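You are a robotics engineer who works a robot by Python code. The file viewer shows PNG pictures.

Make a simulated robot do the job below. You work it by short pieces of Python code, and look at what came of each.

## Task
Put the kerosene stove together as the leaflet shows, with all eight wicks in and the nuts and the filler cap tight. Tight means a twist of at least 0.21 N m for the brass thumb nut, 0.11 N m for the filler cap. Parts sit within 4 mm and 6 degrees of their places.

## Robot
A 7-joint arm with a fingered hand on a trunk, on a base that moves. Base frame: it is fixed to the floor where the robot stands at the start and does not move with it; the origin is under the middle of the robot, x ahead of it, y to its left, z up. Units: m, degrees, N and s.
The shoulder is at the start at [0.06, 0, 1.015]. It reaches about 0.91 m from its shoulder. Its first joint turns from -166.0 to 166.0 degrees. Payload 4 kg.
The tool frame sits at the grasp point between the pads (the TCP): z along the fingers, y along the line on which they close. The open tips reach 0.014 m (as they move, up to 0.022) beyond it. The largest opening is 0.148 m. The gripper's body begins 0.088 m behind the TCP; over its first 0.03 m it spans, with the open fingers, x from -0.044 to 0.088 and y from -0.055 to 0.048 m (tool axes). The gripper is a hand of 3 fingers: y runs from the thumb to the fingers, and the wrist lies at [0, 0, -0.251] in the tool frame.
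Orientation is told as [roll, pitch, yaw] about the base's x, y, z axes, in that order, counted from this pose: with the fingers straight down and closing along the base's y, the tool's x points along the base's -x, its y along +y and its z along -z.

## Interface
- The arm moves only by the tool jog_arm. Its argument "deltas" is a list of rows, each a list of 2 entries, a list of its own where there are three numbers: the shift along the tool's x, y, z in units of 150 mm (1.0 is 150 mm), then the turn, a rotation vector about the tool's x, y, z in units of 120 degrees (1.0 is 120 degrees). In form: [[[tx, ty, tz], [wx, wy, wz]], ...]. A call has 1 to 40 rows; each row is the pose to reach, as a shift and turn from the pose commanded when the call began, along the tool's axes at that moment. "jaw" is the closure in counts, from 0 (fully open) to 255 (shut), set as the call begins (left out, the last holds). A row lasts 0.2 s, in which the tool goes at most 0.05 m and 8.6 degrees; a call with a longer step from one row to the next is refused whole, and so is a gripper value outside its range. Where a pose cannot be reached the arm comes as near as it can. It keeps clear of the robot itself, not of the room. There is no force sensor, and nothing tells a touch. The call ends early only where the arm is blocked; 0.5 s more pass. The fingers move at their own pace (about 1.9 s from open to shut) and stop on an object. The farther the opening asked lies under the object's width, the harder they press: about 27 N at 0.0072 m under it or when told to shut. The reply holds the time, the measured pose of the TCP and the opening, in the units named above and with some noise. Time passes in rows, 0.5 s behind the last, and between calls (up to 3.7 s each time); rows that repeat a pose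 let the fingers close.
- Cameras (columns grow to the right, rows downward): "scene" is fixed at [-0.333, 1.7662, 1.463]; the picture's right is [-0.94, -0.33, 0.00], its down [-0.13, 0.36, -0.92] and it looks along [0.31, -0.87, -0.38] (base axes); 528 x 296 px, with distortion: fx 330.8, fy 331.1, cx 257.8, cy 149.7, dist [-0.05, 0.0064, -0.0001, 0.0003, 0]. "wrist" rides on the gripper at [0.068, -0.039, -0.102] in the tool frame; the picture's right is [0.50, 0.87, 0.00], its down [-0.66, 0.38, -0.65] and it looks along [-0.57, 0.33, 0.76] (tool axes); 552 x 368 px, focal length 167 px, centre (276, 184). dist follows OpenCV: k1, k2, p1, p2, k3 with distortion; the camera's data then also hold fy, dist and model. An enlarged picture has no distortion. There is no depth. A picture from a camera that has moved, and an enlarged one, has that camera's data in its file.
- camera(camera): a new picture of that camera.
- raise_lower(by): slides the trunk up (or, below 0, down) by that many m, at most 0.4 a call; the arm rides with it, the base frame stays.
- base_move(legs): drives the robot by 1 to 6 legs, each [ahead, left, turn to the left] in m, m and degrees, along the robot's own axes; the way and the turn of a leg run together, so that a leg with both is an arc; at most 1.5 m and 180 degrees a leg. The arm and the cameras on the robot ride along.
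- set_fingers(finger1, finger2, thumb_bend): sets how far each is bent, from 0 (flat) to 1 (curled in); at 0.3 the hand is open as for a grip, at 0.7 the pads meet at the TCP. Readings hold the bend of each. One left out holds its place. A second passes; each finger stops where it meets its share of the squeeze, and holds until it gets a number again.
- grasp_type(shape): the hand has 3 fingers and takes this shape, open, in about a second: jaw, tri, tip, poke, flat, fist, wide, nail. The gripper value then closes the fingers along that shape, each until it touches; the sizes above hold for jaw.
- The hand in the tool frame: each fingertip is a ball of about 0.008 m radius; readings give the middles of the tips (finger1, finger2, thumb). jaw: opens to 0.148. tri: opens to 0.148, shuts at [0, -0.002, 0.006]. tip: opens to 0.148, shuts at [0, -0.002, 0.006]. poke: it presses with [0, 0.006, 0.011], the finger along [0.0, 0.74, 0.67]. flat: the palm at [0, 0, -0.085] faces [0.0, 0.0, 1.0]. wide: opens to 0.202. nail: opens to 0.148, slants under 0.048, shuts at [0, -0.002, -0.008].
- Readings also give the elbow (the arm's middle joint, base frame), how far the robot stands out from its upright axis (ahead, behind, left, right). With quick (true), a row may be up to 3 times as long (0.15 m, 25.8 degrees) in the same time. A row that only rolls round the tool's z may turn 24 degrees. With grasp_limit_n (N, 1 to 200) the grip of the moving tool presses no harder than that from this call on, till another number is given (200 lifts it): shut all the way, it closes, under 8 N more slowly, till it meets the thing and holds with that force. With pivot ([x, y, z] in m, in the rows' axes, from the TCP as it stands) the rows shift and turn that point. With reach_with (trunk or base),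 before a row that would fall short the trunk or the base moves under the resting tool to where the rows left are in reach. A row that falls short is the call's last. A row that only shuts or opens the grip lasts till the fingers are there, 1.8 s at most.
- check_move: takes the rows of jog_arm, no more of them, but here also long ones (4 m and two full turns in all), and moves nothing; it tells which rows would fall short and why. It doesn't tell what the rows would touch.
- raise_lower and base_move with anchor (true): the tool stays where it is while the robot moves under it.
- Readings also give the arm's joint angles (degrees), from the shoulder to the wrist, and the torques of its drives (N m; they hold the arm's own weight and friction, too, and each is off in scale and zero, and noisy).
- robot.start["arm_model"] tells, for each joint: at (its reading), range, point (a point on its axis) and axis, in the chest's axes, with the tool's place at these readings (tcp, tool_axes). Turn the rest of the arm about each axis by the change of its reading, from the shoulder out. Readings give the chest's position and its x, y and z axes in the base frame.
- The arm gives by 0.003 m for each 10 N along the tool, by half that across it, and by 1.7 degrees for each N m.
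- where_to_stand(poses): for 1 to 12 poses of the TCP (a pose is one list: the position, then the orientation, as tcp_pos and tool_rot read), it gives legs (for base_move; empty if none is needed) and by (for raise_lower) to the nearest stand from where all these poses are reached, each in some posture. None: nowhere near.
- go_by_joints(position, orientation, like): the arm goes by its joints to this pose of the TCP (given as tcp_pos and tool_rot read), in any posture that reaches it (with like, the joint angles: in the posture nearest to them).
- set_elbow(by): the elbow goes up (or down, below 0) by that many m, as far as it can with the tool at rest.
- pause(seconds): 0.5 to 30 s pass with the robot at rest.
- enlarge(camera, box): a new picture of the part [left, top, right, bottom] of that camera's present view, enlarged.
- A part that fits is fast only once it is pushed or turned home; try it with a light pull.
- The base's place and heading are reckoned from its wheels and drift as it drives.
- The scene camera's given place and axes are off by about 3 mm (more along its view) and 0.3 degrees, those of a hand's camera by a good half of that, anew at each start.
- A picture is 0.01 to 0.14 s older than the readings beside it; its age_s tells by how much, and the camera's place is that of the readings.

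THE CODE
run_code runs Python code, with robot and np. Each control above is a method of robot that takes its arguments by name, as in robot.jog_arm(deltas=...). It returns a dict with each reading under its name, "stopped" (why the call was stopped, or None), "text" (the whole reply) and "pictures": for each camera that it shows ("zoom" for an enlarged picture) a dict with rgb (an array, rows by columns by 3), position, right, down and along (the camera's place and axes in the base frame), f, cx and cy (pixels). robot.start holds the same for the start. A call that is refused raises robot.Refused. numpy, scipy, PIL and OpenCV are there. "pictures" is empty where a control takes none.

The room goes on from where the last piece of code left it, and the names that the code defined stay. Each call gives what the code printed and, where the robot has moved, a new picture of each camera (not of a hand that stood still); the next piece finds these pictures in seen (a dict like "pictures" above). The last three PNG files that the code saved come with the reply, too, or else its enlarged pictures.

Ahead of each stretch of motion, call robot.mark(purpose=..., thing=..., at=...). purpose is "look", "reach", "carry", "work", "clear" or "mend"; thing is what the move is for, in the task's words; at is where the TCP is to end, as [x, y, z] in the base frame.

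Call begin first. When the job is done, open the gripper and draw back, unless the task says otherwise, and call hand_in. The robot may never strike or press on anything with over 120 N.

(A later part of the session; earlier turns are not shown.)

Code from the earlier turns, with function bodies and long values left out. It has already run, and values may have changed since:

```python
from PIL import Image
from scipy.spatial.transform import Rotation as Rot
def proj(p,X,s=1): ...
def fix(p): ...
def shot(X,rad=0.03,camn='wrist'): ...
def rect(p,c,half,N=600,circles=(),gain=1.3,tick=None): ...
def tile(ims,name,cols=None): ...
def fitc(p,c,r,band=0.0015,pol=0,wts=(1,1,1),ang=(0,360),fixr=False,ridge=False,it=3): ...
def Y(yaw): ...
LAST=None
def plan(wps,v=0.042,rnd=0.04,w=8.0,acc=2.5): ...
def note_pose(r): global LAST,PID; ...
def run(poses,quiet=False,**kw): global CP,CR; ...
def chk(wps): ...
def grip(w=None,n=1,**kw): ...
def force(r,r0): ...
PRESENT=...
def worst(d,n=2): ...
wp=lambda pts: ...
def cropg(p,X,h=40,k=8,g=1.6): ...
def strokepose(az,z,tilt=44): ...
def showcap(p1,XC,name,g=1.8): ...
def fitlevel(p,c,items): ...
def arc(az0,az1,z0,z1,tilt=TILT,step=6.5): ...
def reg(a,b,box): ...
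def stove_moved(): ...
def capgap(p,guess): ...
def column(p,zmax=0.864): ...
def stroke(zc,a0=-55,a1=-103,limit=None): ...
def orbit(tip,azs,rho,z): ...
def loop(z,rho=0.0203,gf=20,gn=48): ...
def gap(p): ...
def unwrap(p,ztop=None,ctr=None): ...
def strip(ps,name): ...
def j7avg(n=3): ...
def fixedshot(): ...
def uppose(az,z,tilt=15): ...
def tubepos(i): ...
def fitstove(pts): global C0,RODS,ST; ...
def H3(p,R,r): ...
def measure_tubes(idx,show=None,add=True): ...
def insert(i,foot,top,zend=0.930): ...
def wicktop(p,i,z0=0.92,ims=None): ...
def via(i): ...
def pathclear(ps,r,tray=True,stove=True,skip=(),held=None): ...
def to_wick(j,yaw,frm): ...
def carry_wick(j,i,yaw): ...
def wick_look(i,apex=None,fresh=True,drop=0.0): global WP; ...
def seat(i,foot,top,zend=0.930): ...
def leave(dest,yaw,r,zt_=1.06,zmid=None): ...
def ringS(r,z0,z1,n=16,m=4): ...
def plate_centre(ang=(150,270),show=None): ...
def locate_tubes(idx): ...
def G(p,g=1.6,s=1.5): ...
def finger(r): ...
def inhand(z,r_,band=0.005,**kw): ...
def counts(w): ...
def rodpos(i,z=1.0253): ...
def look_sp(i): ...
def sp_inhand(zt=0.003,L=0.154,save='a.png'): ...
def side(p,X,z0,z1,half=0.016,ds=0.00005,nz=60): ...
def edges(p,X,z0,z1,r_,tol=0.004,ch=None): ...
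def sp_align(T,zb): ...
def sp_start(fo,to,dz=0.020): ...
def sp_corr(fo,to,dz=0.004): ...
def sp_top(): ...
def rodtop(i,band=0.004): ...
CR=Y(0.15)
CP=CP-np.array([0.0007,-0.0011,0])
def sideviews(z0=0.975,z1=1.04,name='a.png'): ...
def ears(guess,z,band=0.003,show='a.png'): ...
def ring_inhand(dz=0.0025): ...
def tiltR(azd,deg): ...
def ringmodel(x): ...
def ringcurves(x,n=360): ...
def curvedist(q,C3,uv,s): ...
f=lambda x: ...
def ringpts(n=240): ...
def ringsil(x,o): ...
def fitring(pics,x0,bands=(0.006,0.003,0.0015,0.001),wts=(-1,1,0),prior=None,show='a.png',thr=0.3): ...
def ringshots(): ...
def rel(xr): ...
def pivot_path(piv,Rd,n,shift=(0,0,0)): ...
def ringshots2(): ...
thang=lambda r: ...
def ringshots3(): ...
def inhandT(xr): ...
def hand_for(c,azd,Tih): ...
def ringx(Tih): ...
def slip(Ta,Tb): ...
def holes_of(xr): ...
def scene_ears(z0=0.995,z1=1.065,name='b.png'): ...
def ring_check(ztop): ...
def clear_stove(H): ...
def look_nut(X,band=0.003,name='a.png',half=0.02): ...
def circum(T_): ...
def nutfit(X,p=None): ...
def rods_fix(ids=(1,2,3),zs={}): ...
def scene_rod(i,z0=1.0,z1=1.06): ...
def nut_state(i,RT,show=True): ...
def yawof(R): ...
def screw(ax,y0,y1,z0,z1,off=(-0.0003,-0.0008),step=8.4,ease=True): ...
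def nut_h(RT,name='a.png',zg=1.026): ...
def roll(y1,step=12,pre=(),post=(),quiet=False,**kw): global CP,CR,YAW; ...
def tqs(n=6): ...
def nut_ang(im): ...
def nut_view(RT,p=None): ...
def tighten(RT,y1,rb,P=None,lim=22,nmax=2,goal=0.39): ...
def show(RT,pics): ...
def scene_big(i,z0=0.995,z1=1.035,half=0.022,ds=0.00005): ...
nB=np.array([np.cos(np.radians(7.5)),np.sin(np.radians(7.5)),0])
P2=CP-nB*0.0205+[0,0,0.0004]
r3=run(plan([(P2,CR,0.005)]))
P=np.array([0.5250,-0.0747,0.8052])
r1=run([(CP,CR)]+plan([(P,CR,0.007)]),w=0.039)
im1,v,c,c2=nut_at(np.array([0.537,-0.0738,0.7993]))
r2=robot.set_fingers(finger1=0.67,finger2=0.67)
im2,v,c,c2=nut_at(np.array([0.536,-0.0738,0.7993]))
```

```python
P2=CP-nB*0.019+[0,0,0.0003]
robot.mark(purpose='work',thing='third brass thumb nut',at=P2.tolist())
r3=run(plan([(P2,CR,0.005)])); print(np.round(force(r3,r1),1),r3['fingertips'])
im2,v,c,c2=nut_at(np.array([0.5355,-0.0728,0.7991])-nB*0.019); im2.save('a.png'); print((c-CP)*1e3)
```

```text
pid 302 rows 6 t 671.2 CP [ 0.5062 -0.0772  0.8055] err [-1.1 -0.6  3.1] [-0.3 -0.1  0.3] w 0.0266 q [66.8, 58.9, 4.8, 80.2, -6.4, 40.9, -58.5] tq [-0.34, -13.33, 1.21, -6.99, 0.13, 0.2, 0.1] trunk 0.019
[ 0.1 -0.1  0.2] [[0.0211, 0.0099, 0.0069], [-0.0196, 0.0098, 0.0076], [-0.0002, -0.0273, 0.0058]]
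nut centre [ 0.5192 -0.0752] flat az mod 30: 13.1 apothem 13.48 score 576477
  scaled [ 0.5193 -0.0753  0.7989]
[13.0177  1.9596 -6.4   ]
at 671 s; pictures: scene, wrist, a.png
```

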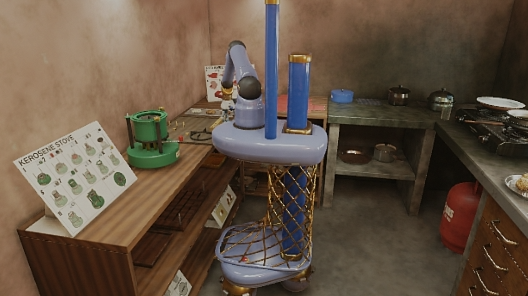

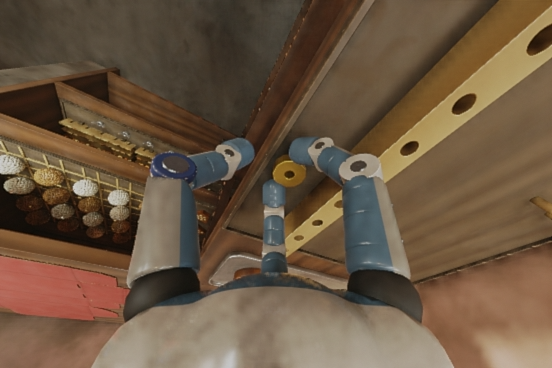

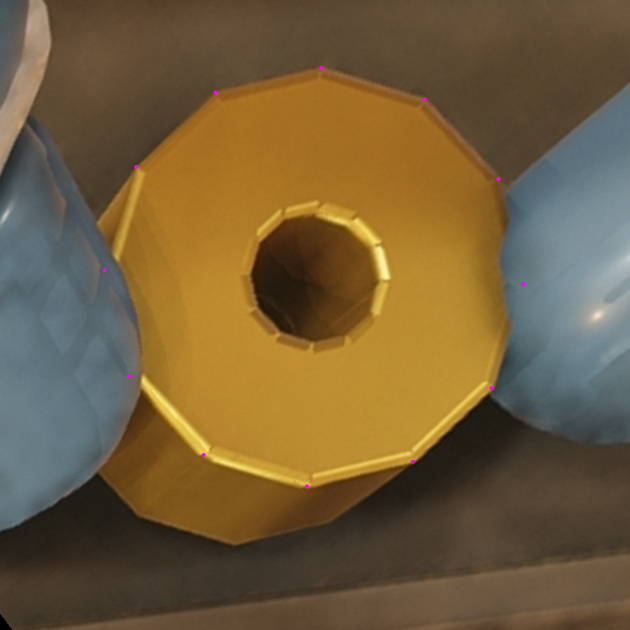

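```python
P=np.array([0.5190,-0.0750,0.8029])
robot.mark(purpose='reach',thing='third brass thumb nut',at=P.tolist())
r1=run([(CP,CR)]*2+plan([(P+[0,0,0.002],CR,0.006),(P,CR,0.003)],rnd=0.004),w=0.0375); print(np.round(force(r1,r3),1))
im1,v,c,c2=nut_at(np.array([0.519,-0.075,0.799])); print((c2-CP)*1e3)
if np.linalg.norm((c-CP)[:2])<0.003:
    r2=grip(jaw=255,grasp_limit_n=10); print(np.round(force(r2,r1),1),r2['fingertips'])
im2,v,c,c2=nut_at(np.array([0.519,-0.075,0.799])); print((c2-CP)*1e3); tile([im1,im2],'a.png')
```

```text
pid 303 rows 7 t 673.4 CP [ 0.519  -0.075   0.8029] err [ 1.4 -1.6  1.7] [-0.2 -0.1  0.3] w 0.0383 q [65.5, 60.2, 4.7, 78.0, -6.3, 41.8, -57.4] tq [0.25, -13.37, 1.87, -6.79, 0.17, 0.09, -0.03] trunk 0.019
[-0.4  0.2  0.5]
nut centre [ 0.5193 -0.0753] flat az mod 30: 13.3 apothem 13.60 score 823746
  scaled [ 0.5189 -0.0748  0.7998]
[-0.1031  0.2178 -3.0859]
pid 304 rows 1 t 675.1 CP [ 0.519  -0.075   0.8029] err [ 0.6 -2.5  1.2] [-0.3 -0.1  0.3] w 0.0291 q [65.5, 60.2, 4.7, 78.1, -6.3, 41.8, -57.4] tq [-0.27, -13.45, 1.59, -6.55, 0.2, 0.05, 0.07] trunk 0.019
[-0.2 -0.   0.4] [[0.014, 0.0079, 0.0055], [-0.0139, 0.0086, 0.0039], [0.0001, -0.0231, 0.0054]]
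nut centre [ 0.5154 -0.0775] flat az mod 30: 12.3 apothem 13.72 score 519984
  scaled [ 0.5147 -0.0765  0.8007]
[-4.3228 -1.451  -2.1965]
at 675 s; pictures: scene, wrist, a.png
```

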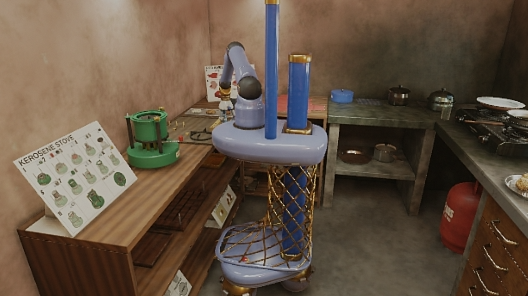

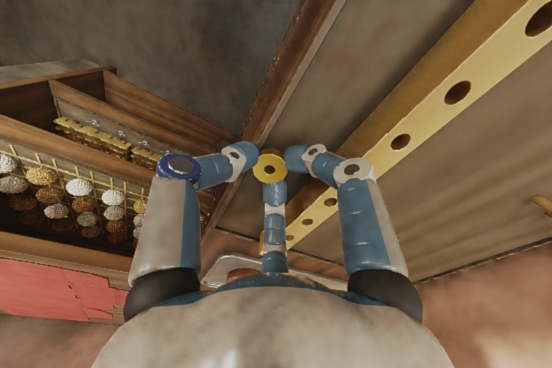

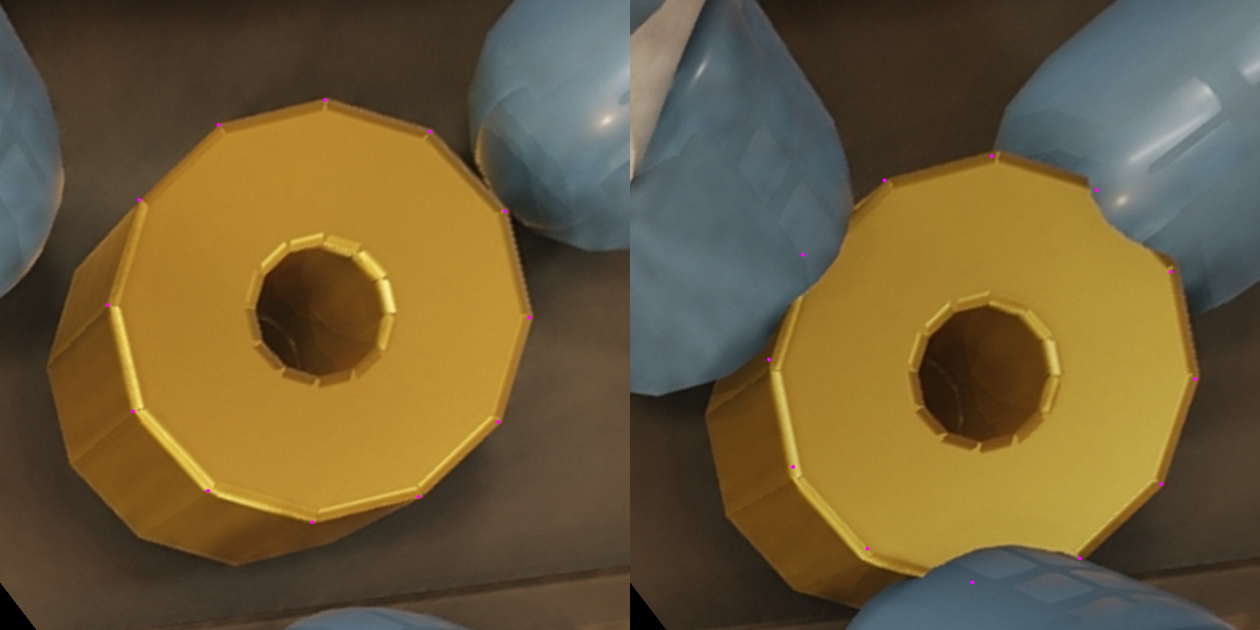

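```python
PRESENT.pop('nutA')
robot.mark(purpose='carry',thing='third brass thumb nut',at=(rodpos(1)+[0,0,0.005]).tolist())
r=run(plan([(CP+[0,0,0.012],CR,0.006),(CP+[0.003,0.003,0.034],CR,0.012)],rnd=0.005)); print(r['fingertips'],circum(r['fingertips']))
im,v,c,c2=nut_at(CP+[-0.003,-0.001,-0.003]); print((c-CP)*1e3,(c2-CP)*1e3)
pz=shot(CP+[0,0,-0.005],0.018); tile([im,Image.fromarray(pz['rgb']).resize((945,630))],'a.png')
```

```text
pid 305 rows 6 t 676.7 CP [ 0.522  -0.072   0.8369] err [ 2.1 -0.2  2.4] [-0.3 -0.1  0.3] w 0.0291 q [65.2, 55.9, 4.9, 79.6, -6.0, 44.5, -57.1] tq [-0.09, -13.6, 1.53, -6.99, 0.18, 0.16, 0.09] trunk 0.019
[[0.014, 0.0079, 0.0055], [-0.0139, 0.0086, 0.0039], [0.0001, -0.0231, 0.0054]] (array([-0.0003, -0.0043]), np.float64(0.01878367291458288))
nut centre [ 0.5179 -0.0739] flat az mod 30: 12.5 apothem 13.60 score 523384
  scaled [ 0.5176 -0.0734  0.8347]
[-4.1189 -1.8849 -3.    ] [-4.4328 -1.4224 -2.2317]
at 677 s; pictures: scene, wrist, a.png
```

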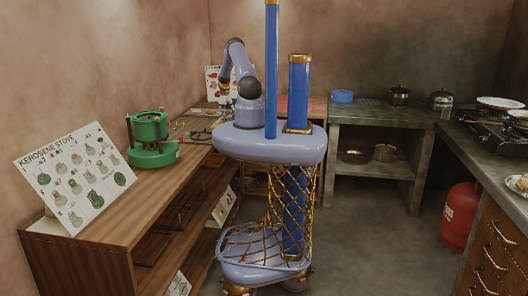

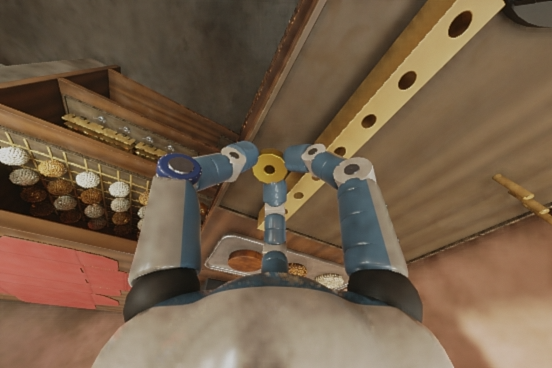

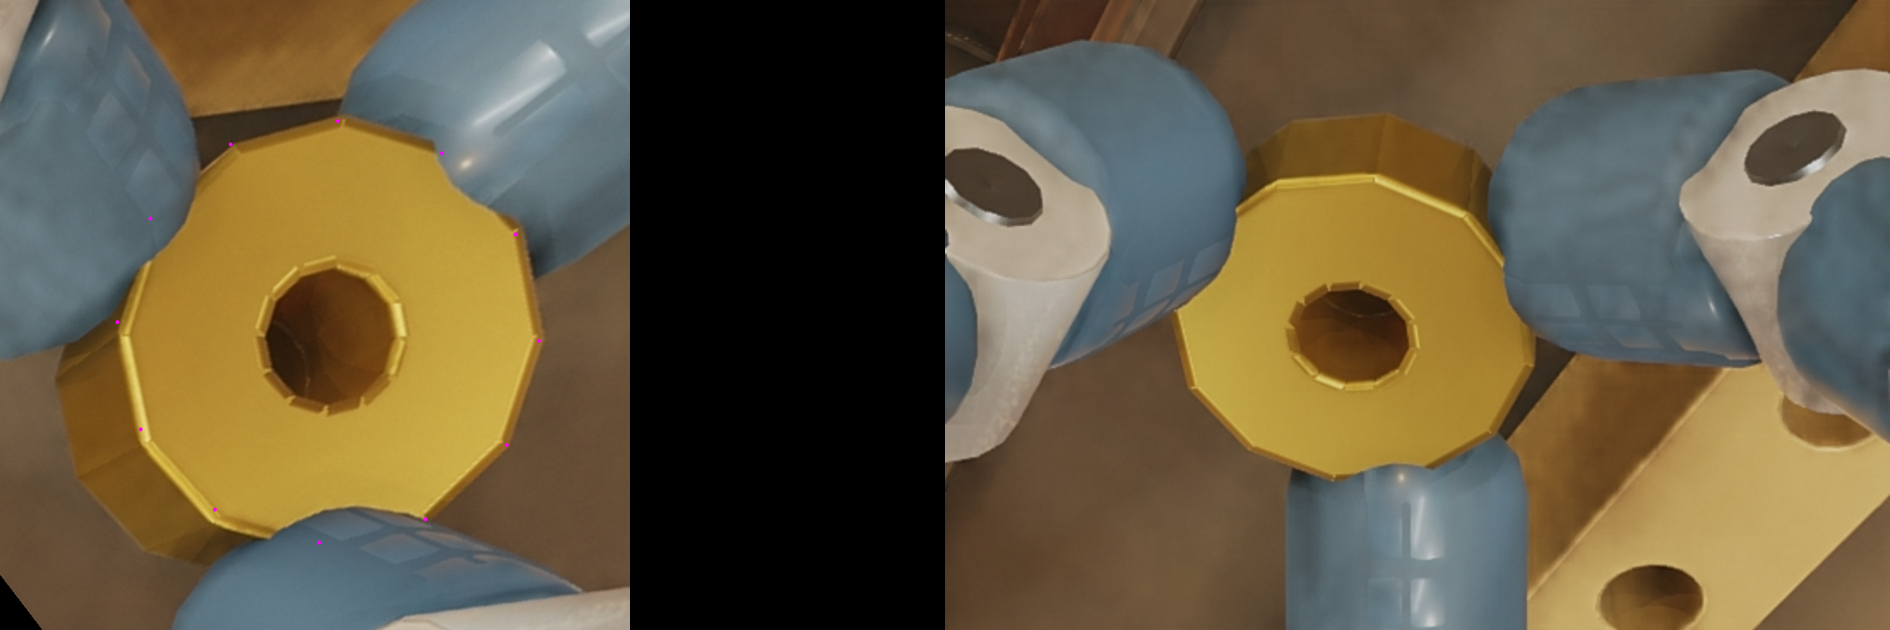

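```python
from scipy.optimize import least_squares
k_=945/552
top=np.array([(1277,181),(1378,174),(1467,211),(1534,365),(1497,434),(1335,480),(1251,450),(1192,389)],float); it=[0,1,2,4,5,7,8,9]
bot=np.array([(1287,121),(1388,114),(1474,149)],float); ib=[0,1,2]
uv=(np.vstack([top,bot])-[945,0])/k_-0.5
q=fix(pz)
def mdl(v):
    Rm=Rot.from_rotvec([v[3],v[4],0]).as_matrix(); Rr=0.0135/np.cos(np.pi/12)
    P=[[Rr*np.cos(v[5]-np.radians(30*i)),Rr*np.sin(v[5]-np.radians(30*i)),-0.0004] for i in it]+[[Rr*np.cos(v[5]-np.radians(30*i)),Rr*np.sin(v[5]-np.radians(30*i)),-0.0096] for i in ib]
    return np.array(P)@Rm.T+CP+v[:3]
best=min([least_squares(lambda v:(proj(q,mdl(v))-uv).ravel(),[-0.004,-0.001,-0.003,0,0,np.radians(a)],x_scale=[1e-3]*3+[0.02]*3) for a in range(0,360,60)],key=lambda r_:r_.cost)
v=best.x; print(v[:3]*1e3,np.degrees(v[3:]),np.sqrt(2*best.cost/22)); ax=Rot.from_rotvec([v[3],v[4],0]).apply([0,0,1]); print('axis',ax,'tool',CR.T@ax,'off tool',CR.T@v[:3]*1e3)
```

```text
[-5.1239 -0.976  -1.0795] [  0.2024  -4.2633 149.8326] 0.9428319626577938
axis [-0.0743 -0.0035  0.9972] tool [ 0.0062 -0.0742 -0.9972] off tool [-0.2988 -5.2075  1.0795]
at 677 s; pictures: none, as the robot has not moved
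```

```python
axT=CR.T@ax; offT=np.array([-0.0003,-0.0049,0.0018])
def lean(yaw,axT):
    a=Y(yaw)@axT; w_=np.cross(a,[0,0,1]); return Rot.from_rotvec(w_/np.linalg.norm(w_)*np.arcsin(np.linalg.norm(w_))).as_matrix()@Y(yaw)
RT1=lean(120,axT); T=rodpos(1)+[0.0005,0,0.044]-RT1@offT
wps=[(np.array([0.56,-0.03,0.92]),Y(-65)),(np.array([0.64,0.2,1.04]),Y(15)),(np.array([0.70,0.45,1.095]),Y(90)),(T,RT1)]
ps=plan(wps,rnd=0.07)
print(len(ps),pathclear(ps,0.019),chk(wps),worst(clear_stove(H3(T,RT1,0.019)),3))
r0=run(ps); YAW=120.0
Xn=CP+CR@offT
im,v,c,c2=nut_at(Xn); print((c-CP)*1e3,(c2-CP)*1e3,r0['fingertips'])
cs,o,out=rods_fix((1,))
pz=shot(Xn+[0,0,-0.025],0.02); tile([im,Image.fromarray(pz['rgb']).resize((945,630))],'b.png')
```

```text
28 (20.9, 'block') every row is in reach
fingertips at the last pose, as now bent (base frame): [[0.731, 0.543, 1.065], [0.717, 0.568, 1.066], [0.751, 0.571, 1.067]] [('wall', np.float64(30.8)), ('rods', np.float64(31.1)), ('ring', np.float64(42.2))]
pid 306 rows 28 t 682.8 CP [0.7307 0.5596 1.0707] err [-0.1  0.5  1.3] [-0.  -0.1  0.2] w 0.0278 q [19.0, 48.0, 55.8, 69.9, -39.8, 76.6, -168.1] tq [0.27, -12.26, 5.34, -6.81, 0.09, -0.02, 0.01] trunk 0.019
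nut centre [0.7347 0.5627] flat az mod 30: 7.2 apothem 13.33 score 537966
  scaled [0.734  0.5633 1.0679]
[ 4.0047  3.1293 -1.4335] [ 3.276   3.7165 -2.82  ] [[0.0138, 0.0082, 0.0042], [-0.0139, 0.0077, 0.0054], [-0.0004, -0.0224, 0.005]]
1 [-0.17 -0.55  0.  ] 0.00301 115
at 683 s; pictures: scene, wrist, a.png, b.png
```

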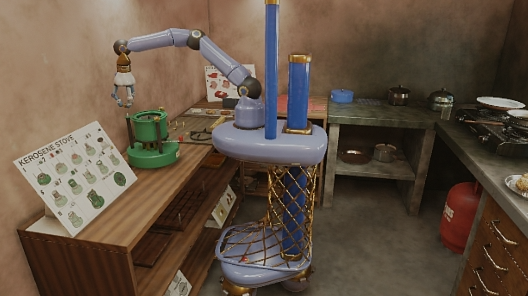

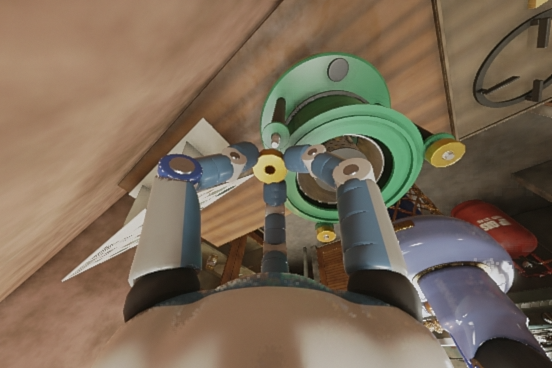

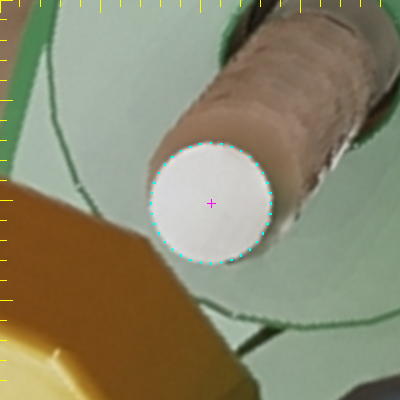

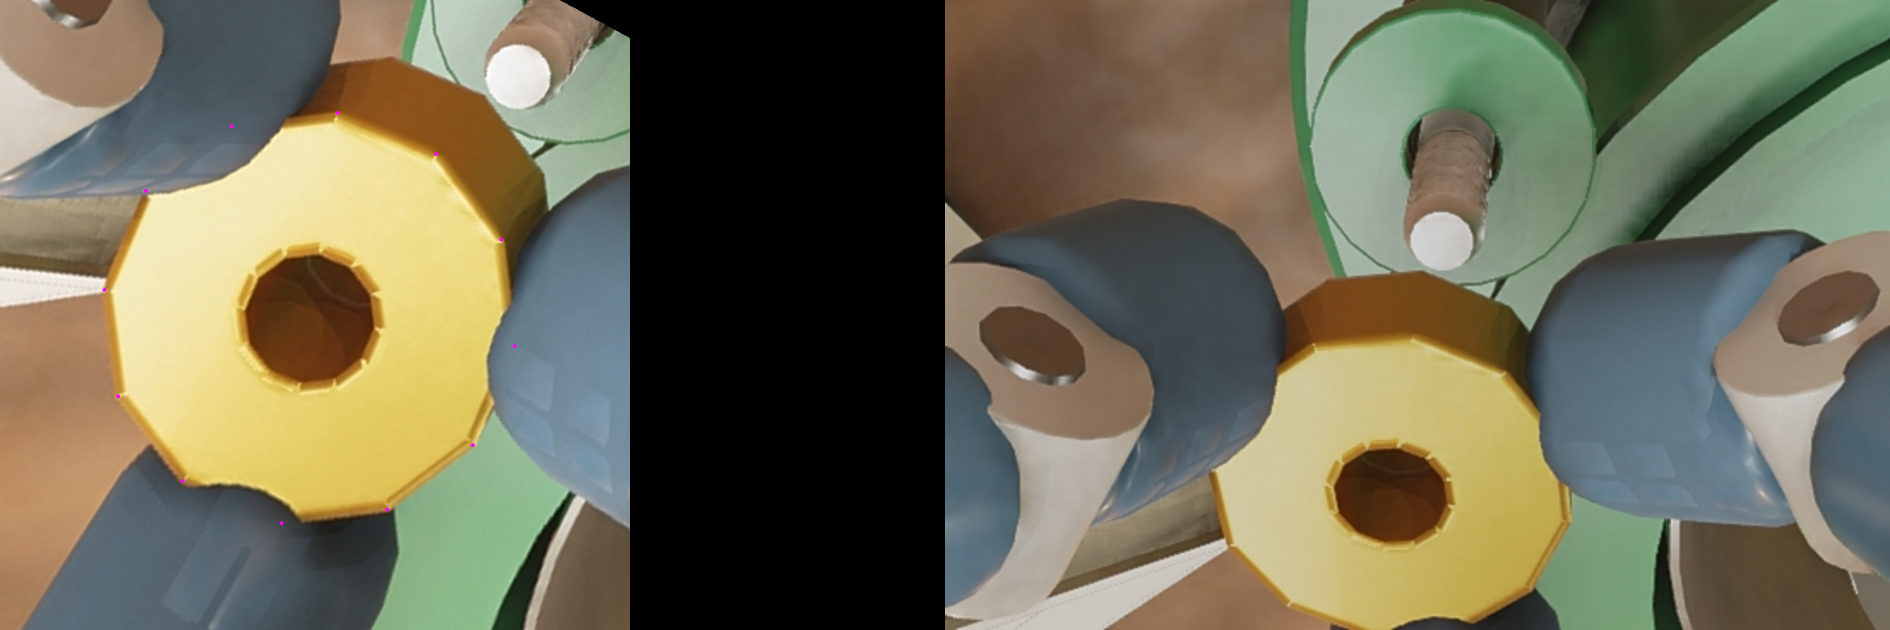

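```python
cs={1:cs[1]}; ims=[]
for i in (2,3):
    X=rodpos(i); p=shot(X,0.008); c_,rr,e,n=fitc(p,X,0.003,band=0.003,pol=-1,fixr=True,wts=(0,0,1)); c_,rr,e,n=fitc(p,c_,0.003,band=0.0007,pol=-1,wts=(0,0,1)); print(i,(c_-X)*1e3,rr,n); cs[i]=c_
    ims.append(rect(p,X,0.008,N=400,circles=[(*c_[:2],rr)],gain=1.0,tick=0.001))
tile(ims,'a.png'); o=fix(p)['position']
for a,b in((1,2),(1,3),(2,3)):
    s=0.0984*np.sqrt(3)/np.linalg.norm(cs[a]-cs[b]); print(a,b,round(s,4),o+(cs[1]-o)*s)
E=rodpos(1,1.0077); p2=shot(E,0.02); ce,re,e,n=fitc(p2,E,0.015,band=0.002,pol=-1); print('ear',ce,re,n)
```

```text
2 [ 0.0347 -0.4439  0.    ] 0.0030115960810422494 109
3 [ 0.1247 -0.0837  0.    ] 0.0029936826268801954 106
1 2 1.0012 [0.7342 0.5618 1.0251]
1 3 1.0033 [0.7341 0.5619 1.0248]
2 3 1.0016 [0.7342 0.5618 1.0251]
ear [0.7355 0.5612 1.0077] 0.0145784117917754 102
at 683 s; pictures: a.png
```

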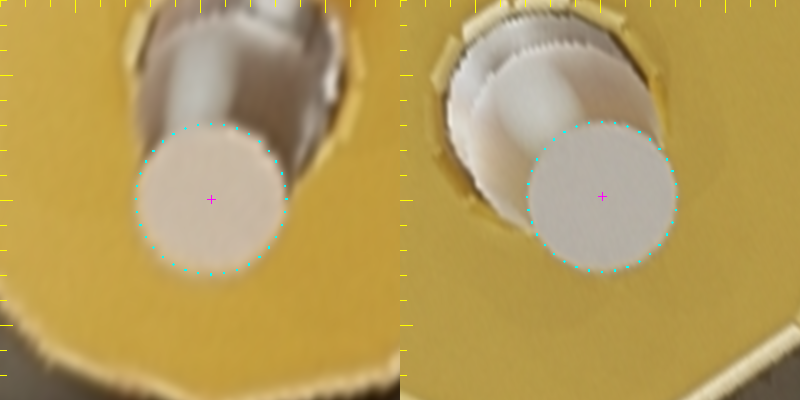

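```python
R1=np.array([0.7342,0.5618,1.0251]); offW=np.array([0.0036,0.0033,-0.0023])
P=np.array([R1[0]-offW[0],R1[1]-offW[1],1.038])
rA=run(plan([(P+[0,0,0.008],CR,0.012),(P,CR,0.003)])); F=force(rA,r0); print(np.round(F,1))
im,v,c,c2=nut_at(CP+offW); print((c-CP)*1e3,(c2-CP)*1e3)
if F[2]<3.5 and np.linalg.norm((c-CP-offW)[:2])<0.0012:
    r=run(plan([(np.array([P[0],P[1],1.0284]),CR,0.003)])); print(np.round(force(r,rA),1),r['fingertips'])
p,c,im=nut_h(R1); scene_rod(1).save('b.png')
```

```text
pid 307 rows 7 t 684.4 CP [0.7306 0.5585 1.038 ] err [-0.6  0.  -0.3] [ 0.  -0.1  0.1] w 0.0278 q [19.5, 49.6, 54.5, 73.4, -41.1, 72.0, -166.8] tq [-0.08, -11.9, 4.85, -6.95, 0.0, -0.05, 0.05] trunk 0.019
[-0.4  0.   1. ]
nut centre [0.734  0.5621] flat az mod 30: 6.9 apothem 13.50 score 582620
  scaled [0.734  0.5621 1.0357]
[ 3.4393  3.5746 -2.3   ] [ 3.4228  3.5878 -2.3313]
pid 308 rows 5 t 685.7 CP [0.7306 0.5585 1.0284] err [0.  0.5 0.3] [ 0.  -0.1  0.2] w 0.028 q [19.6, 50.0, 54.1, 74.3, -41.4, 70.9, -166.5] tq [1.53, -11.46, 4.0, -6.4, -0.21, 0.04, 0.05] trunk 0.019
[-0.6  1.3  1.6] [[0.0138, 0.0082, 0.0042], [-0.0141, 0.0082, 0.0034], [-0.0004, -0.0224, 0.005]]
tip [0.7342 0.5621 1.0253] 0.00303 120 mm of height per mm of shift 1.49
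at 686 s; pictures: scene, wrist, a.png, b.png
```

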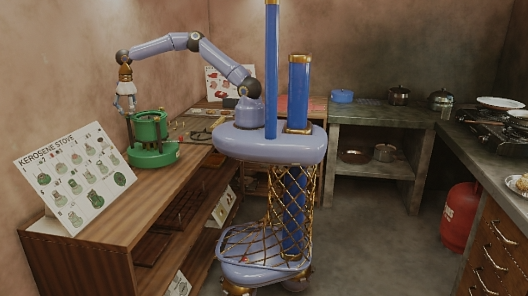

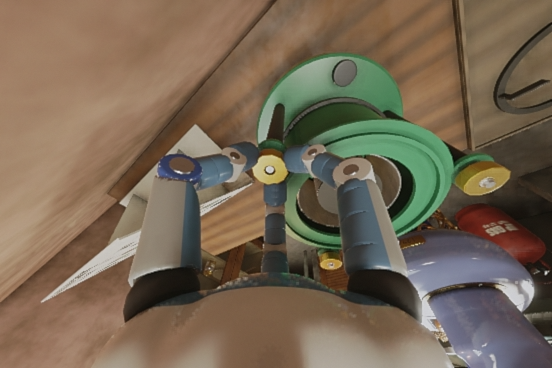

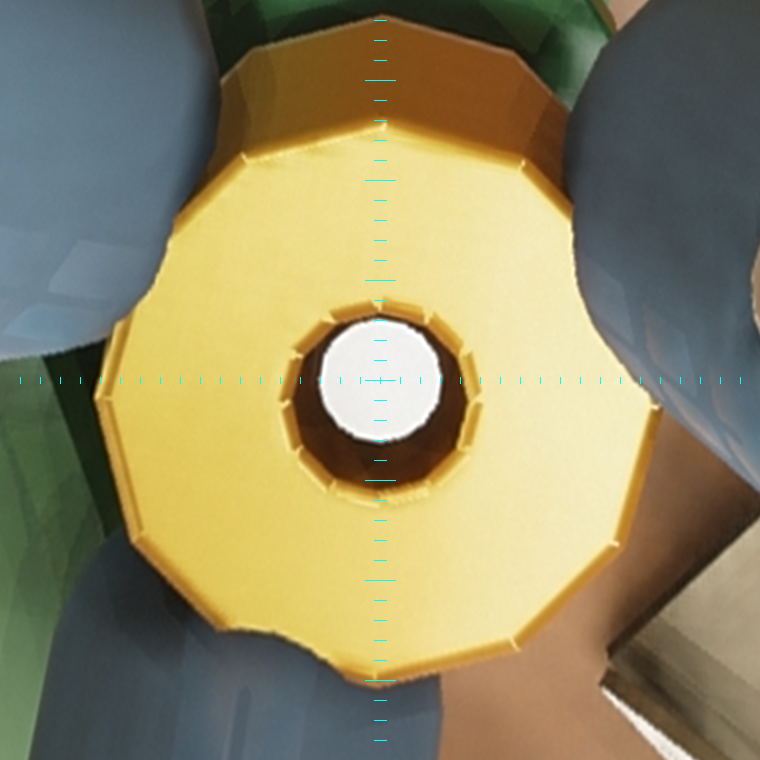

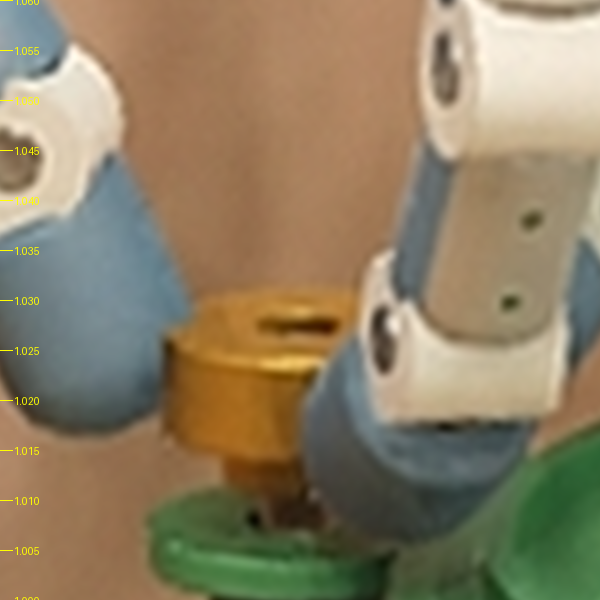

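```python
A1=np.array([0.7342,0.5620,1.0303])
for y in(121,-164): print(y,worst(clear_stove(H3(A1,Y(y),0.024)),3))
robot.mark(purpose='work',thing='third brass thumb nut',at=[0.7342,0.562,1.025])
r=run([(CP,CR)]+plan([(A1,Y(121),0.004)]),w=0.036); YAW=121.0
im0,v=nut_view(R1)
rg=grip(0.021,grasp_limit_n=8,quiet=True); print(rg['fingertips'])
r=roll(-163,12); print(r['fingertips'])
p,c,im1=nut_h(R1); im2,v=nut_view(R1); tile([im0,im2,im1.resize((630,630))],'a.png')
```

```text
121 [('ring', np.float64(6.0)), ('rods', np.float64(10.1)), ('drum', np.float64(17.3))]
-164 [('ring', np.float64(1.8)), ('rods', np.float64(10.3)), ('drum', np.float64(15.3))]
pid 309 rows 4 t 687.7 CP [0.7342 0.562  1.0303] err [ 0.2 -0.3  0.3] [-0.2 -0.1 -0.1] w 0.0361 q [15.5, 53.5, 53.0, 66.0, -41.0, 78.6, -169.5] tq [0.46, -13.05, 4.74, -6.98, 0.19, 0.16, 0.1] trunk 0.019
nut centre [0.7303 0.5646] flat az mod 30: 7.0 apothem 14.19 score 843535
[[0.0165, 0.0097, 0.0046], [-0.017, 0.01, 0.0046], [-0.0003, -0.0192, 0.005]]
pid 311 rows 25 t 694.4 yaw -163 err [ 1.  -0.7 -0.8] [ 0.1  0.3 -0. ] w 0.0244 q [-12.3, 43.9, -3.3, 65.6, 2.5, 70.9, 90.9] tq [-0.55, -14.44, 0.51, -9.81, 0.28, -0.16, 0.12] [90.0, -290.0]
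[[0.0161, 0.009, 0.0048], [-0.0169, 0.0092, 0.006], [0.0003, -0.0182, 0.005]]
tip [0.732  0.562  1.0253] 0.00303 120 mm of height per mm of shift 1.36
nut centre [0.7298 0.5598] flat az mod 30: 24.8 apothem 13.99 score 551771
at 694 s; pictures: scene, wrist, a.png
```

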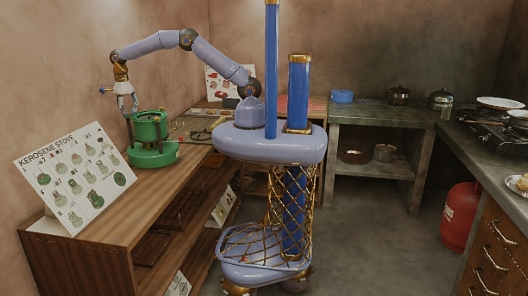

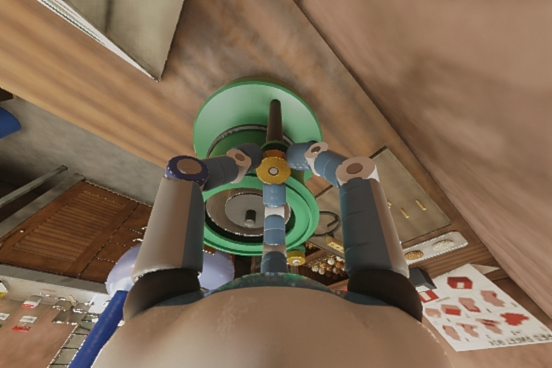

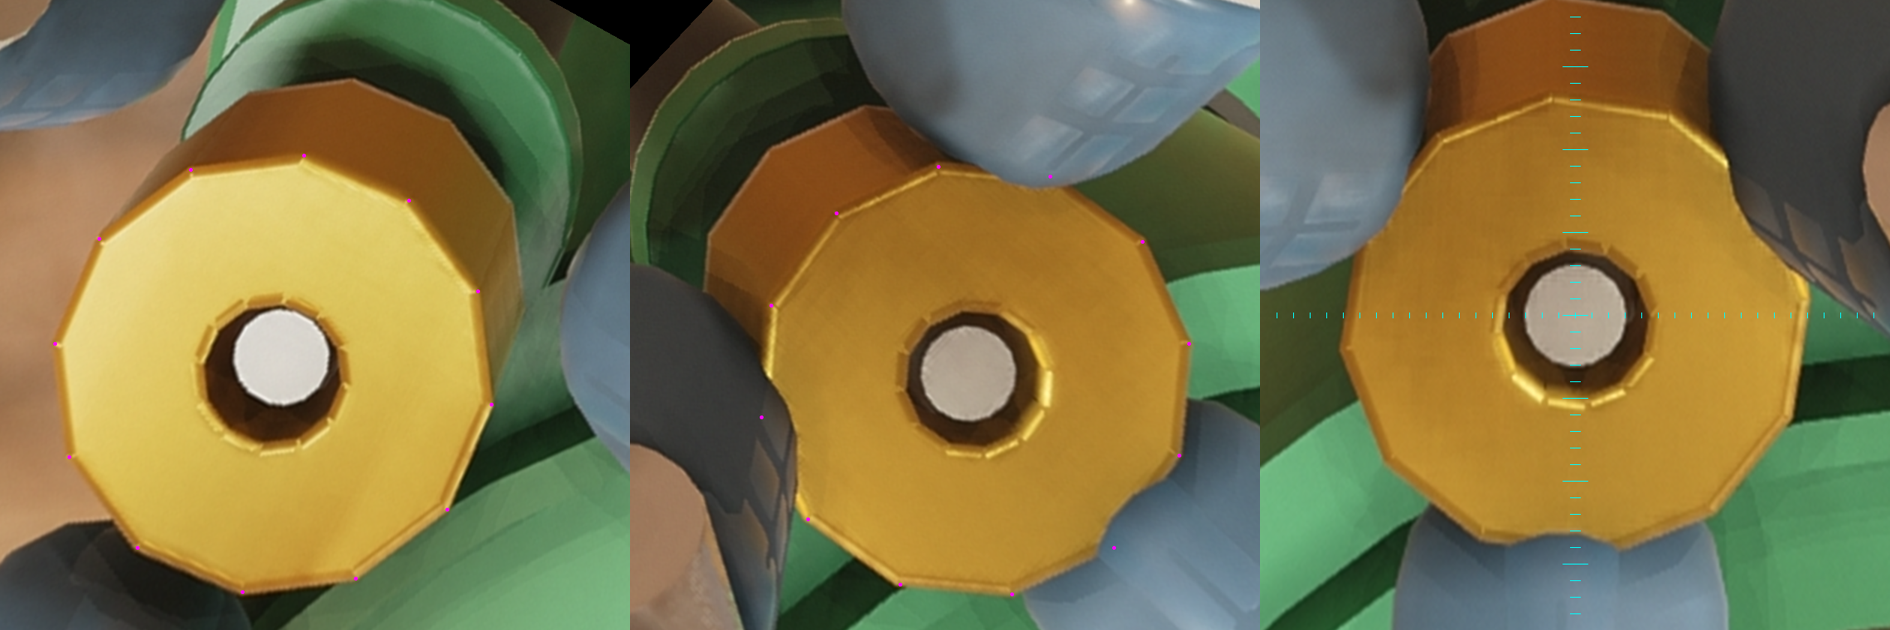

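```python
A1=np.array([0.7337,0.5620,1.0305]); ims=[]
for k in range(2):
    r=roll(120,22,pre=[CP.copy(),A1+[0,0,0.0015]],post=[A1],w=0.034)
    p,c,im=nut_h(R1); nut_view(R1)
    rg=grip(0.021,grasp_limit_n=8,quiet=True)
    r=roll(-163,12); print(r['fingertips'])
    p,c,im=nut_h(R1); nut_view(R1); ims.append(im)
tile(ims,'a.png'); scene_rod(1).save('b.png')
```

```text
pid 312 rows 17 t 698.8 yaw 120 err [ 0.3  0.3 -0.5] [-0.3  0.1  0.3] w 0.0334 q [15.6, 53.8, 53.7, 65.8, -41.6, 79.0, -168.5] tq [0.05, -12.92, 4.84, -6.48, 0.19, 0.04, 0.08] [360.0, -10.0]
tip [0.7331 0.5627 1.0253] 0.00305 120 mm of height per mm of shift 1.37
nut centre [0.7305 0.564 ] flat az mod 30: 24.5 apothem 14.02 score 815595
pid 314 rows 25 t 706.0 yaw -163 err [ 0.4  0.2 -0.7] [-0.1  0.1  0.1] w 0.0243 q [-11.7, 43.6, -2.1, 66.0, 1.4, 70.6, 91.4] tq [1.15, -14.29, 0.14, -8.99, -0.08, 0.37, 0.01] [90.0, -290.0]
[[0.0171, 0.01, 0.0051], [-0.0171, 0.0079, 0.0052], [0.0005, -0.019, 0.0063]]
tip [0.7323 0.5615 1.0253] 0.00302 120 mm of height per mm of shift 1.36
nut centre [0.7306 0.5598] flat az mod 30: 13.1 apothem 13.83 score 520201
pid 315 rows 17 t 711.1 yaw 120 err [ 0.7  0.2 -0.3] [-0.4 -0.  -0.1] w 0.0335 q [15.0, 53.3, 52.2, 65.7, -40.6, 78.6, -168.6] tq [-0.4, -12.74, 4.84, -6.7, 0.18, 0.05, 0.1] [360.0, -10.0]
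tip [0.7329 0.5627 1.0253] 0.00303 120 mm of height per mm of shift 1.37
nut centre [0.731  0.5636] flat az mod 30: 13.4 apothem 13.86 score 804001
pid 317 rows 25 t 717.4 yaw -163 err [ 0.4  1.3 -1.8] [-0.4  0.2 -0.1] w 0.0247 q [-12.6, 43.8, -3.6, 65.9, 2.5, 70.8, 91.3] tq [1.83, -13.61, 0.15, -8.66, -0.1, 0.2, 0.1] [90.0, -290.0]
[[0.0171, 0.0092, 0.0056], [-0.0171, 0.0089, 0.0043], [-0.0002, -0.0197, 0.0051]]
tip [0.7324 0.5609 1.0253] 0.00303 120 mm of height per mm of shift 1.36
nut centre [0.7312 0.5598] flat az mod 30: 4.3 apothem 13.76 score 476577
at 717 s; pictures: scene, wrist, a.png, b.png
```

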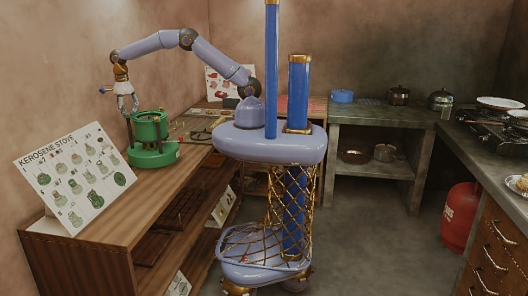

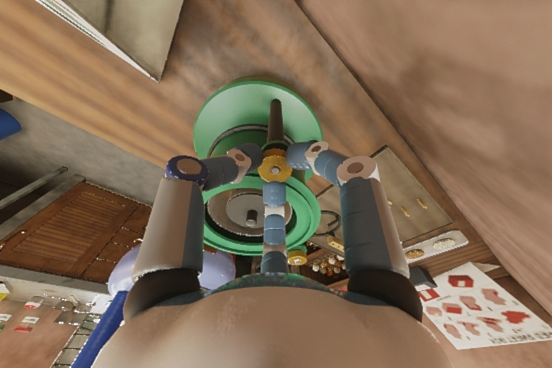

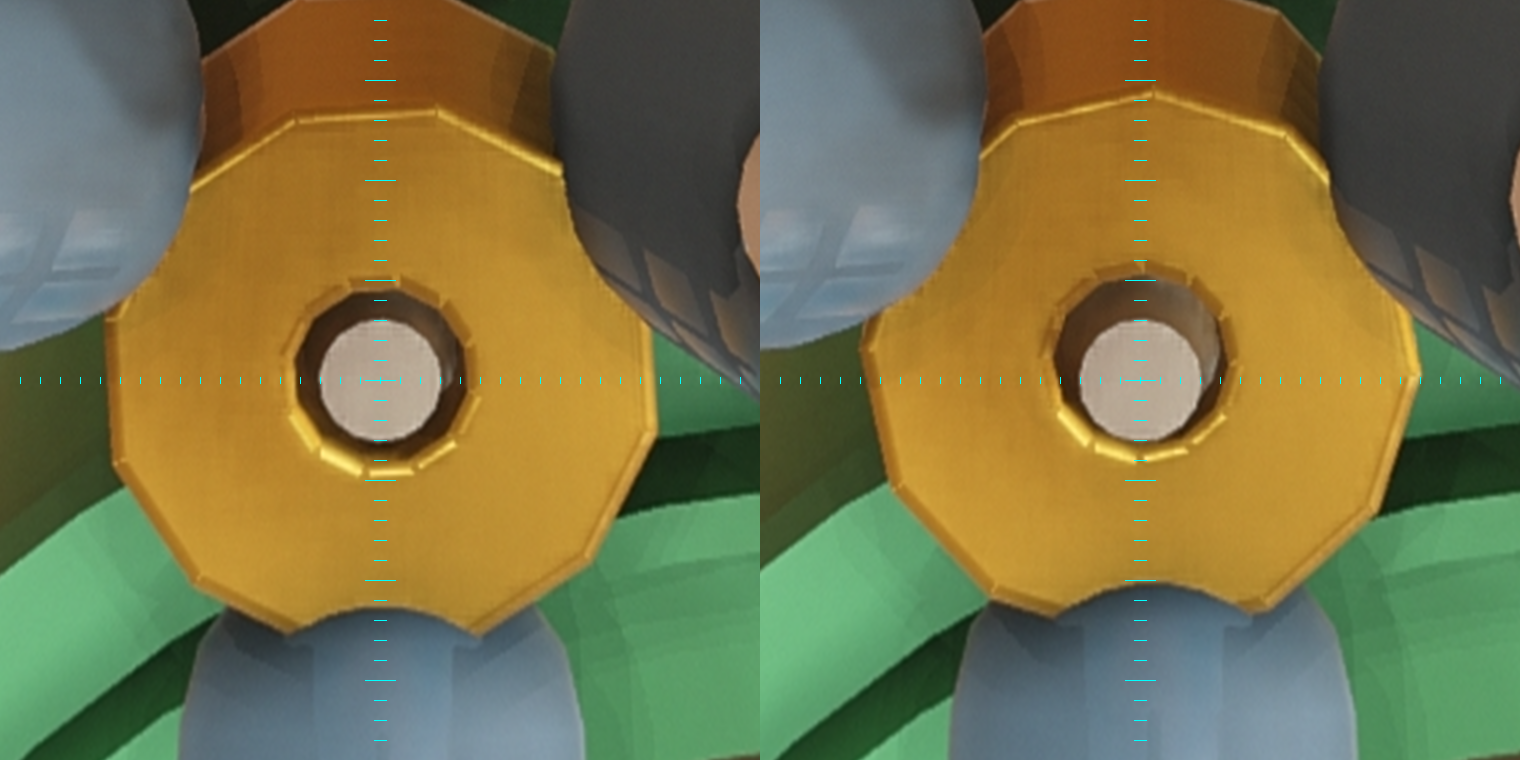

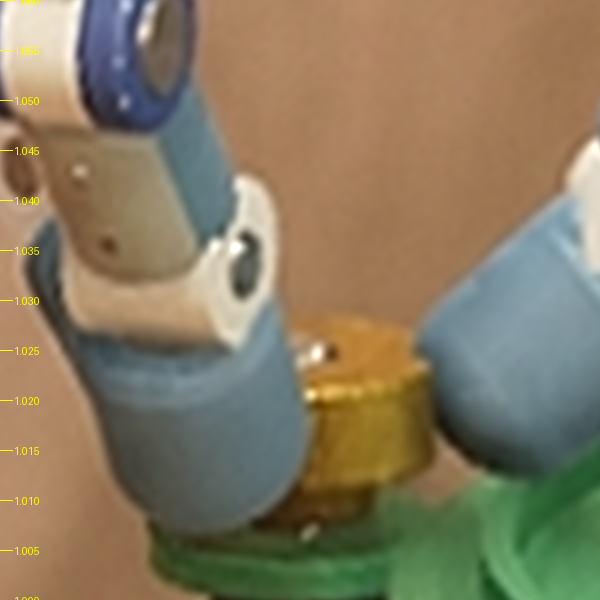

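```python
A1=np.array([0.7335,0.5620,1.0308]); ims=[]
for k in range(2):
    r=roll(120,22,pre=[CP.copy(),A1+[0,0,0.0015]],post=[A1],w=0.034)
    rg=grip(0.021,grasp_limit_n=8,quiet=True)
    r=roll(-163,12); print(r['fingertips'])
    p,c,im=nut_h(R1); nut_view(R1); ims.append(im)
tile(ims,'a.png'); scene_rod(1).save('b.png')
```

```text
pid 318 rows 17 t 721.8 yaw 120 err [ 0.9  0.5 -0.7] [-0.1  0.   0.2] w 0.0352 q [15.5, 53.6, 53.2, 65.8, -41.2, 78.9, -168.6] tq [-0.4, -12.77, 4.55, -6.53, 0.22, 0.02, 0.06] [360.0, -10.0]
pid 320 rows 25 t 728.3 yaw -163 err [ 0.7  0.1 -1.2] [-0.1 -0.  -0. ] w 0.0263 q [-12.2, 43.4, -3.1, 66.2, 2.3, 70.5, 91.1] tq [-0.65, -13.78, 0.61, -9.61, 0.23, -0.06, 0.06] [90.0, -290.0]
[[0.0163, 0.0103, 0.0056], [-0.0176, 0.0096, 0.0046], [-0.0002, -0.0194, 0.0054]]
tip [0.7323 0.5616 1.0253] 0.00304 102 mm of height per mm of shift 1.37
nut centre [0.7316 0.5609] flat az mod 30: 24.8 apothem 13.62 score 442365
pid 321 rows 17 t 732.5 yaw 120 err [-0.2 -0.7  0.3] [-0.2 -0.   0.1] w 0.0354 q [15.8, 53.6, 53.8, 66.1, -41.7, 78.9, -168.2] tq [0.47, -12.8, 4.66, -6.57, 0.21, 0.02, 0.1] [360.0, -10.0]
pid 323 rows 25 t 739.1 yaw -163 err [ 0.2 -1.2 -0.2] [-0.1  0.2  0.2] w 0.024 q [-12.8, 43.7, -4.2, 65.8, 3.2, 70.9, 90.4] tq [-0.41, -12.98, 1.46, -8.46, 0.35, 0.04, 0.08] [90.0, -290.0]
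[[0.0163, 0.009, 0.005], [-0.0168, 0.0087, 0.0049], [0.0001, -0.0196, 0.0061]]
tip [0.7323 0.5623 1.0253] 0.003 117 mm of height per mm of shift 1.38
nut centre [0.7321 0.5622] flat az mod 30: 12.1 apothem 13.38 score 381740
at 739 s; pictures: scene, wrist, a.png, b.png
```

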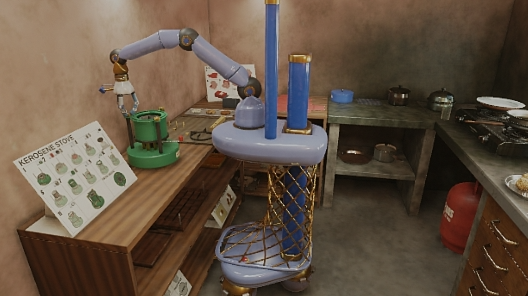

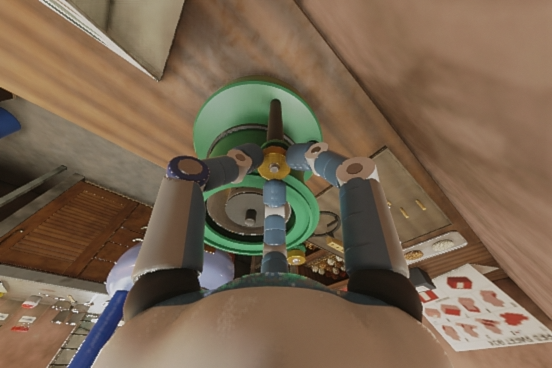

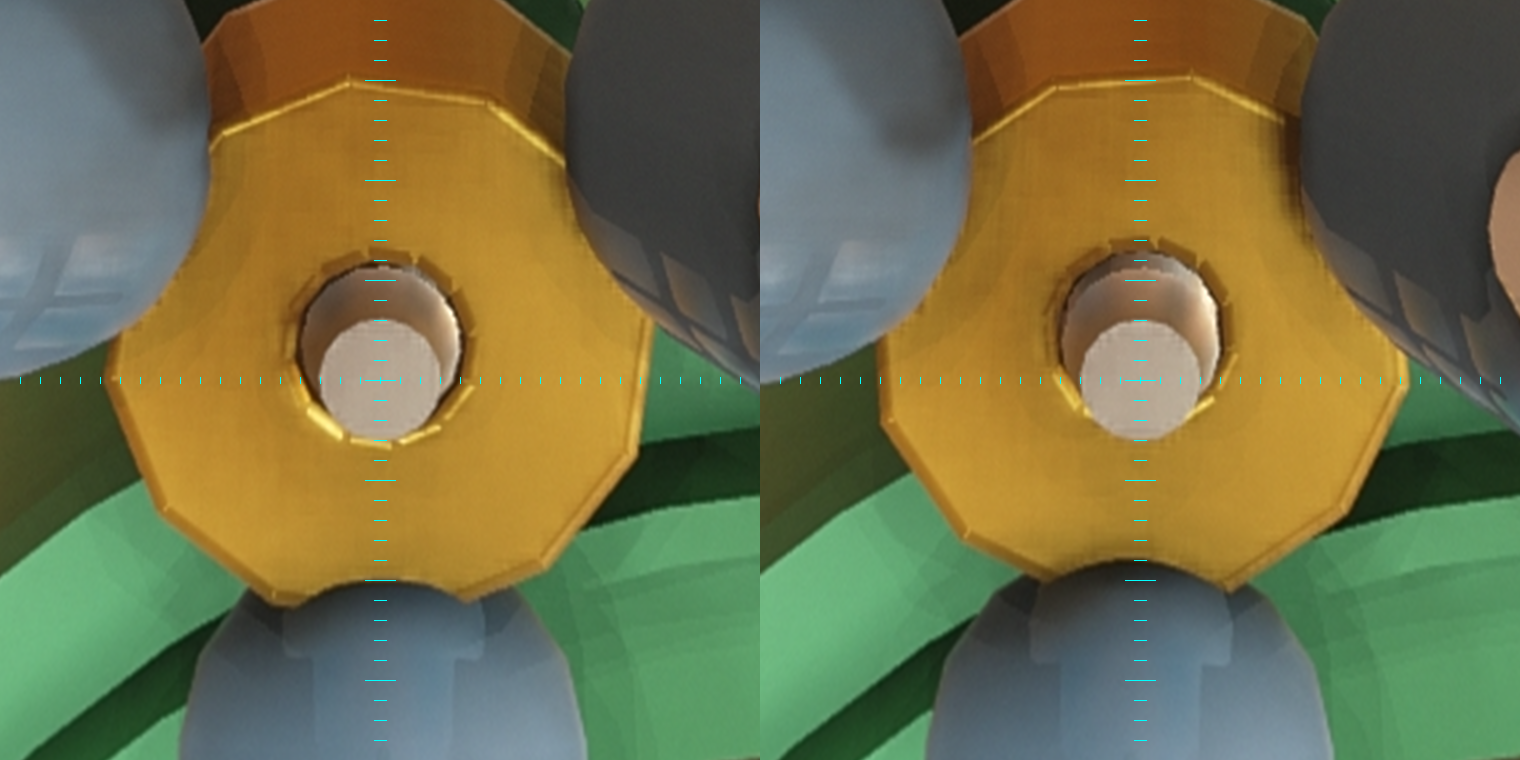

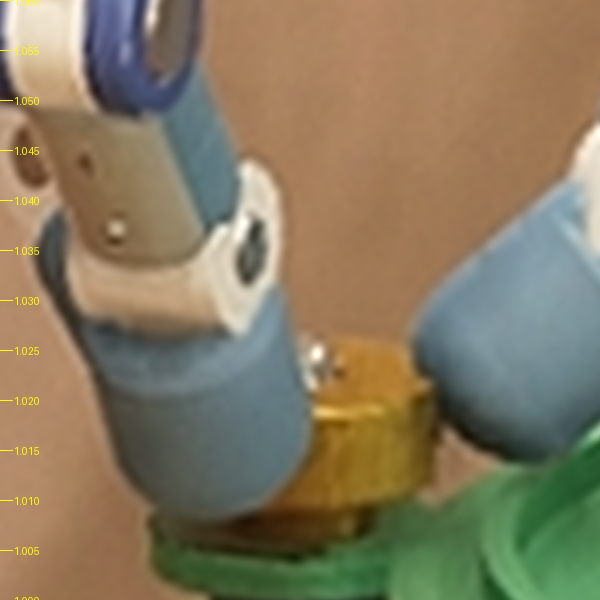

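```python
A1=np.array([0.7330,0.5620,1.0296])
r=roll(-36,22,pre=[CP.copy(),A1+[0,0,0.0025]],post=[A1],w=0.034)
rg=grip(0.021,grasp_limit_n=8,quiet=True)
r=roll(-110,10); print(r['fingertips'])
im1,v=nut_view(R1)
A1=np.array([0.7328,0.5620,1.0258])
rb=run([(CP,CR),(CP,CR),(A1+[0,0,0.002],CR),(A1,CR)],w=0.031)
im2,v=nut_view(R1); tile([im1,im2],'a.png'); scene_rod(1).save('b.png')
```

```text
pid 324 rows 10 t 742.3 yaw -36 err [ 0.5  0.5 -1. ] [-0.1  0.1  0.1] w 0.0336 q [1.7, 45.2, 22.6, 66.3, -16.8, 71.5, -25.0] tq [-0.59, -12.73, 2.35, -8.14, 0.2, 0.18, 0.1] [220.0, -160.0]
pid 326 rows 9 t 745.5 yaw -110 err [ 1.2 -0.9  0.6] [-0.2  0.3 -0.1] w 0.0223 q [-7.0, 43.7, 6.5, 66.3, -4.9, 70.6, 42.3] tq [0.21, -13.56, 1.55, -10.49, 0.1, -0.22, 0.1] [150.0, -240.0]
[[0.0176, 0.0091, 0.005], [-0.0155, 0.0095, 0.0054], [0.0001, -0.0184, 0.0063]]
nut centre [0.7329 0.5619] flat az mod 30: 7.7 apothem 13.43 score 304867
pid 327 rows 4 t 747.2 CP [0.7328 0.562  1.0258] err [-0.1 -0.2  1.1] [-0.2  0.2 -0.1] w 0.0303 q [-7.0, 43.7, 6.4, 66.7, -4.9, 70.0, 42.3] tq [-0.32, -12.72, 1.36, -8.1, 0.17, 0.09, 0.03] trunk 0.019
nut centre [0.7327 0.5625] flat az mod 30: 7.6 apothem 13.38 score 588959
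at 747 s; pictures: scene, wrist, a.png, b.png
```

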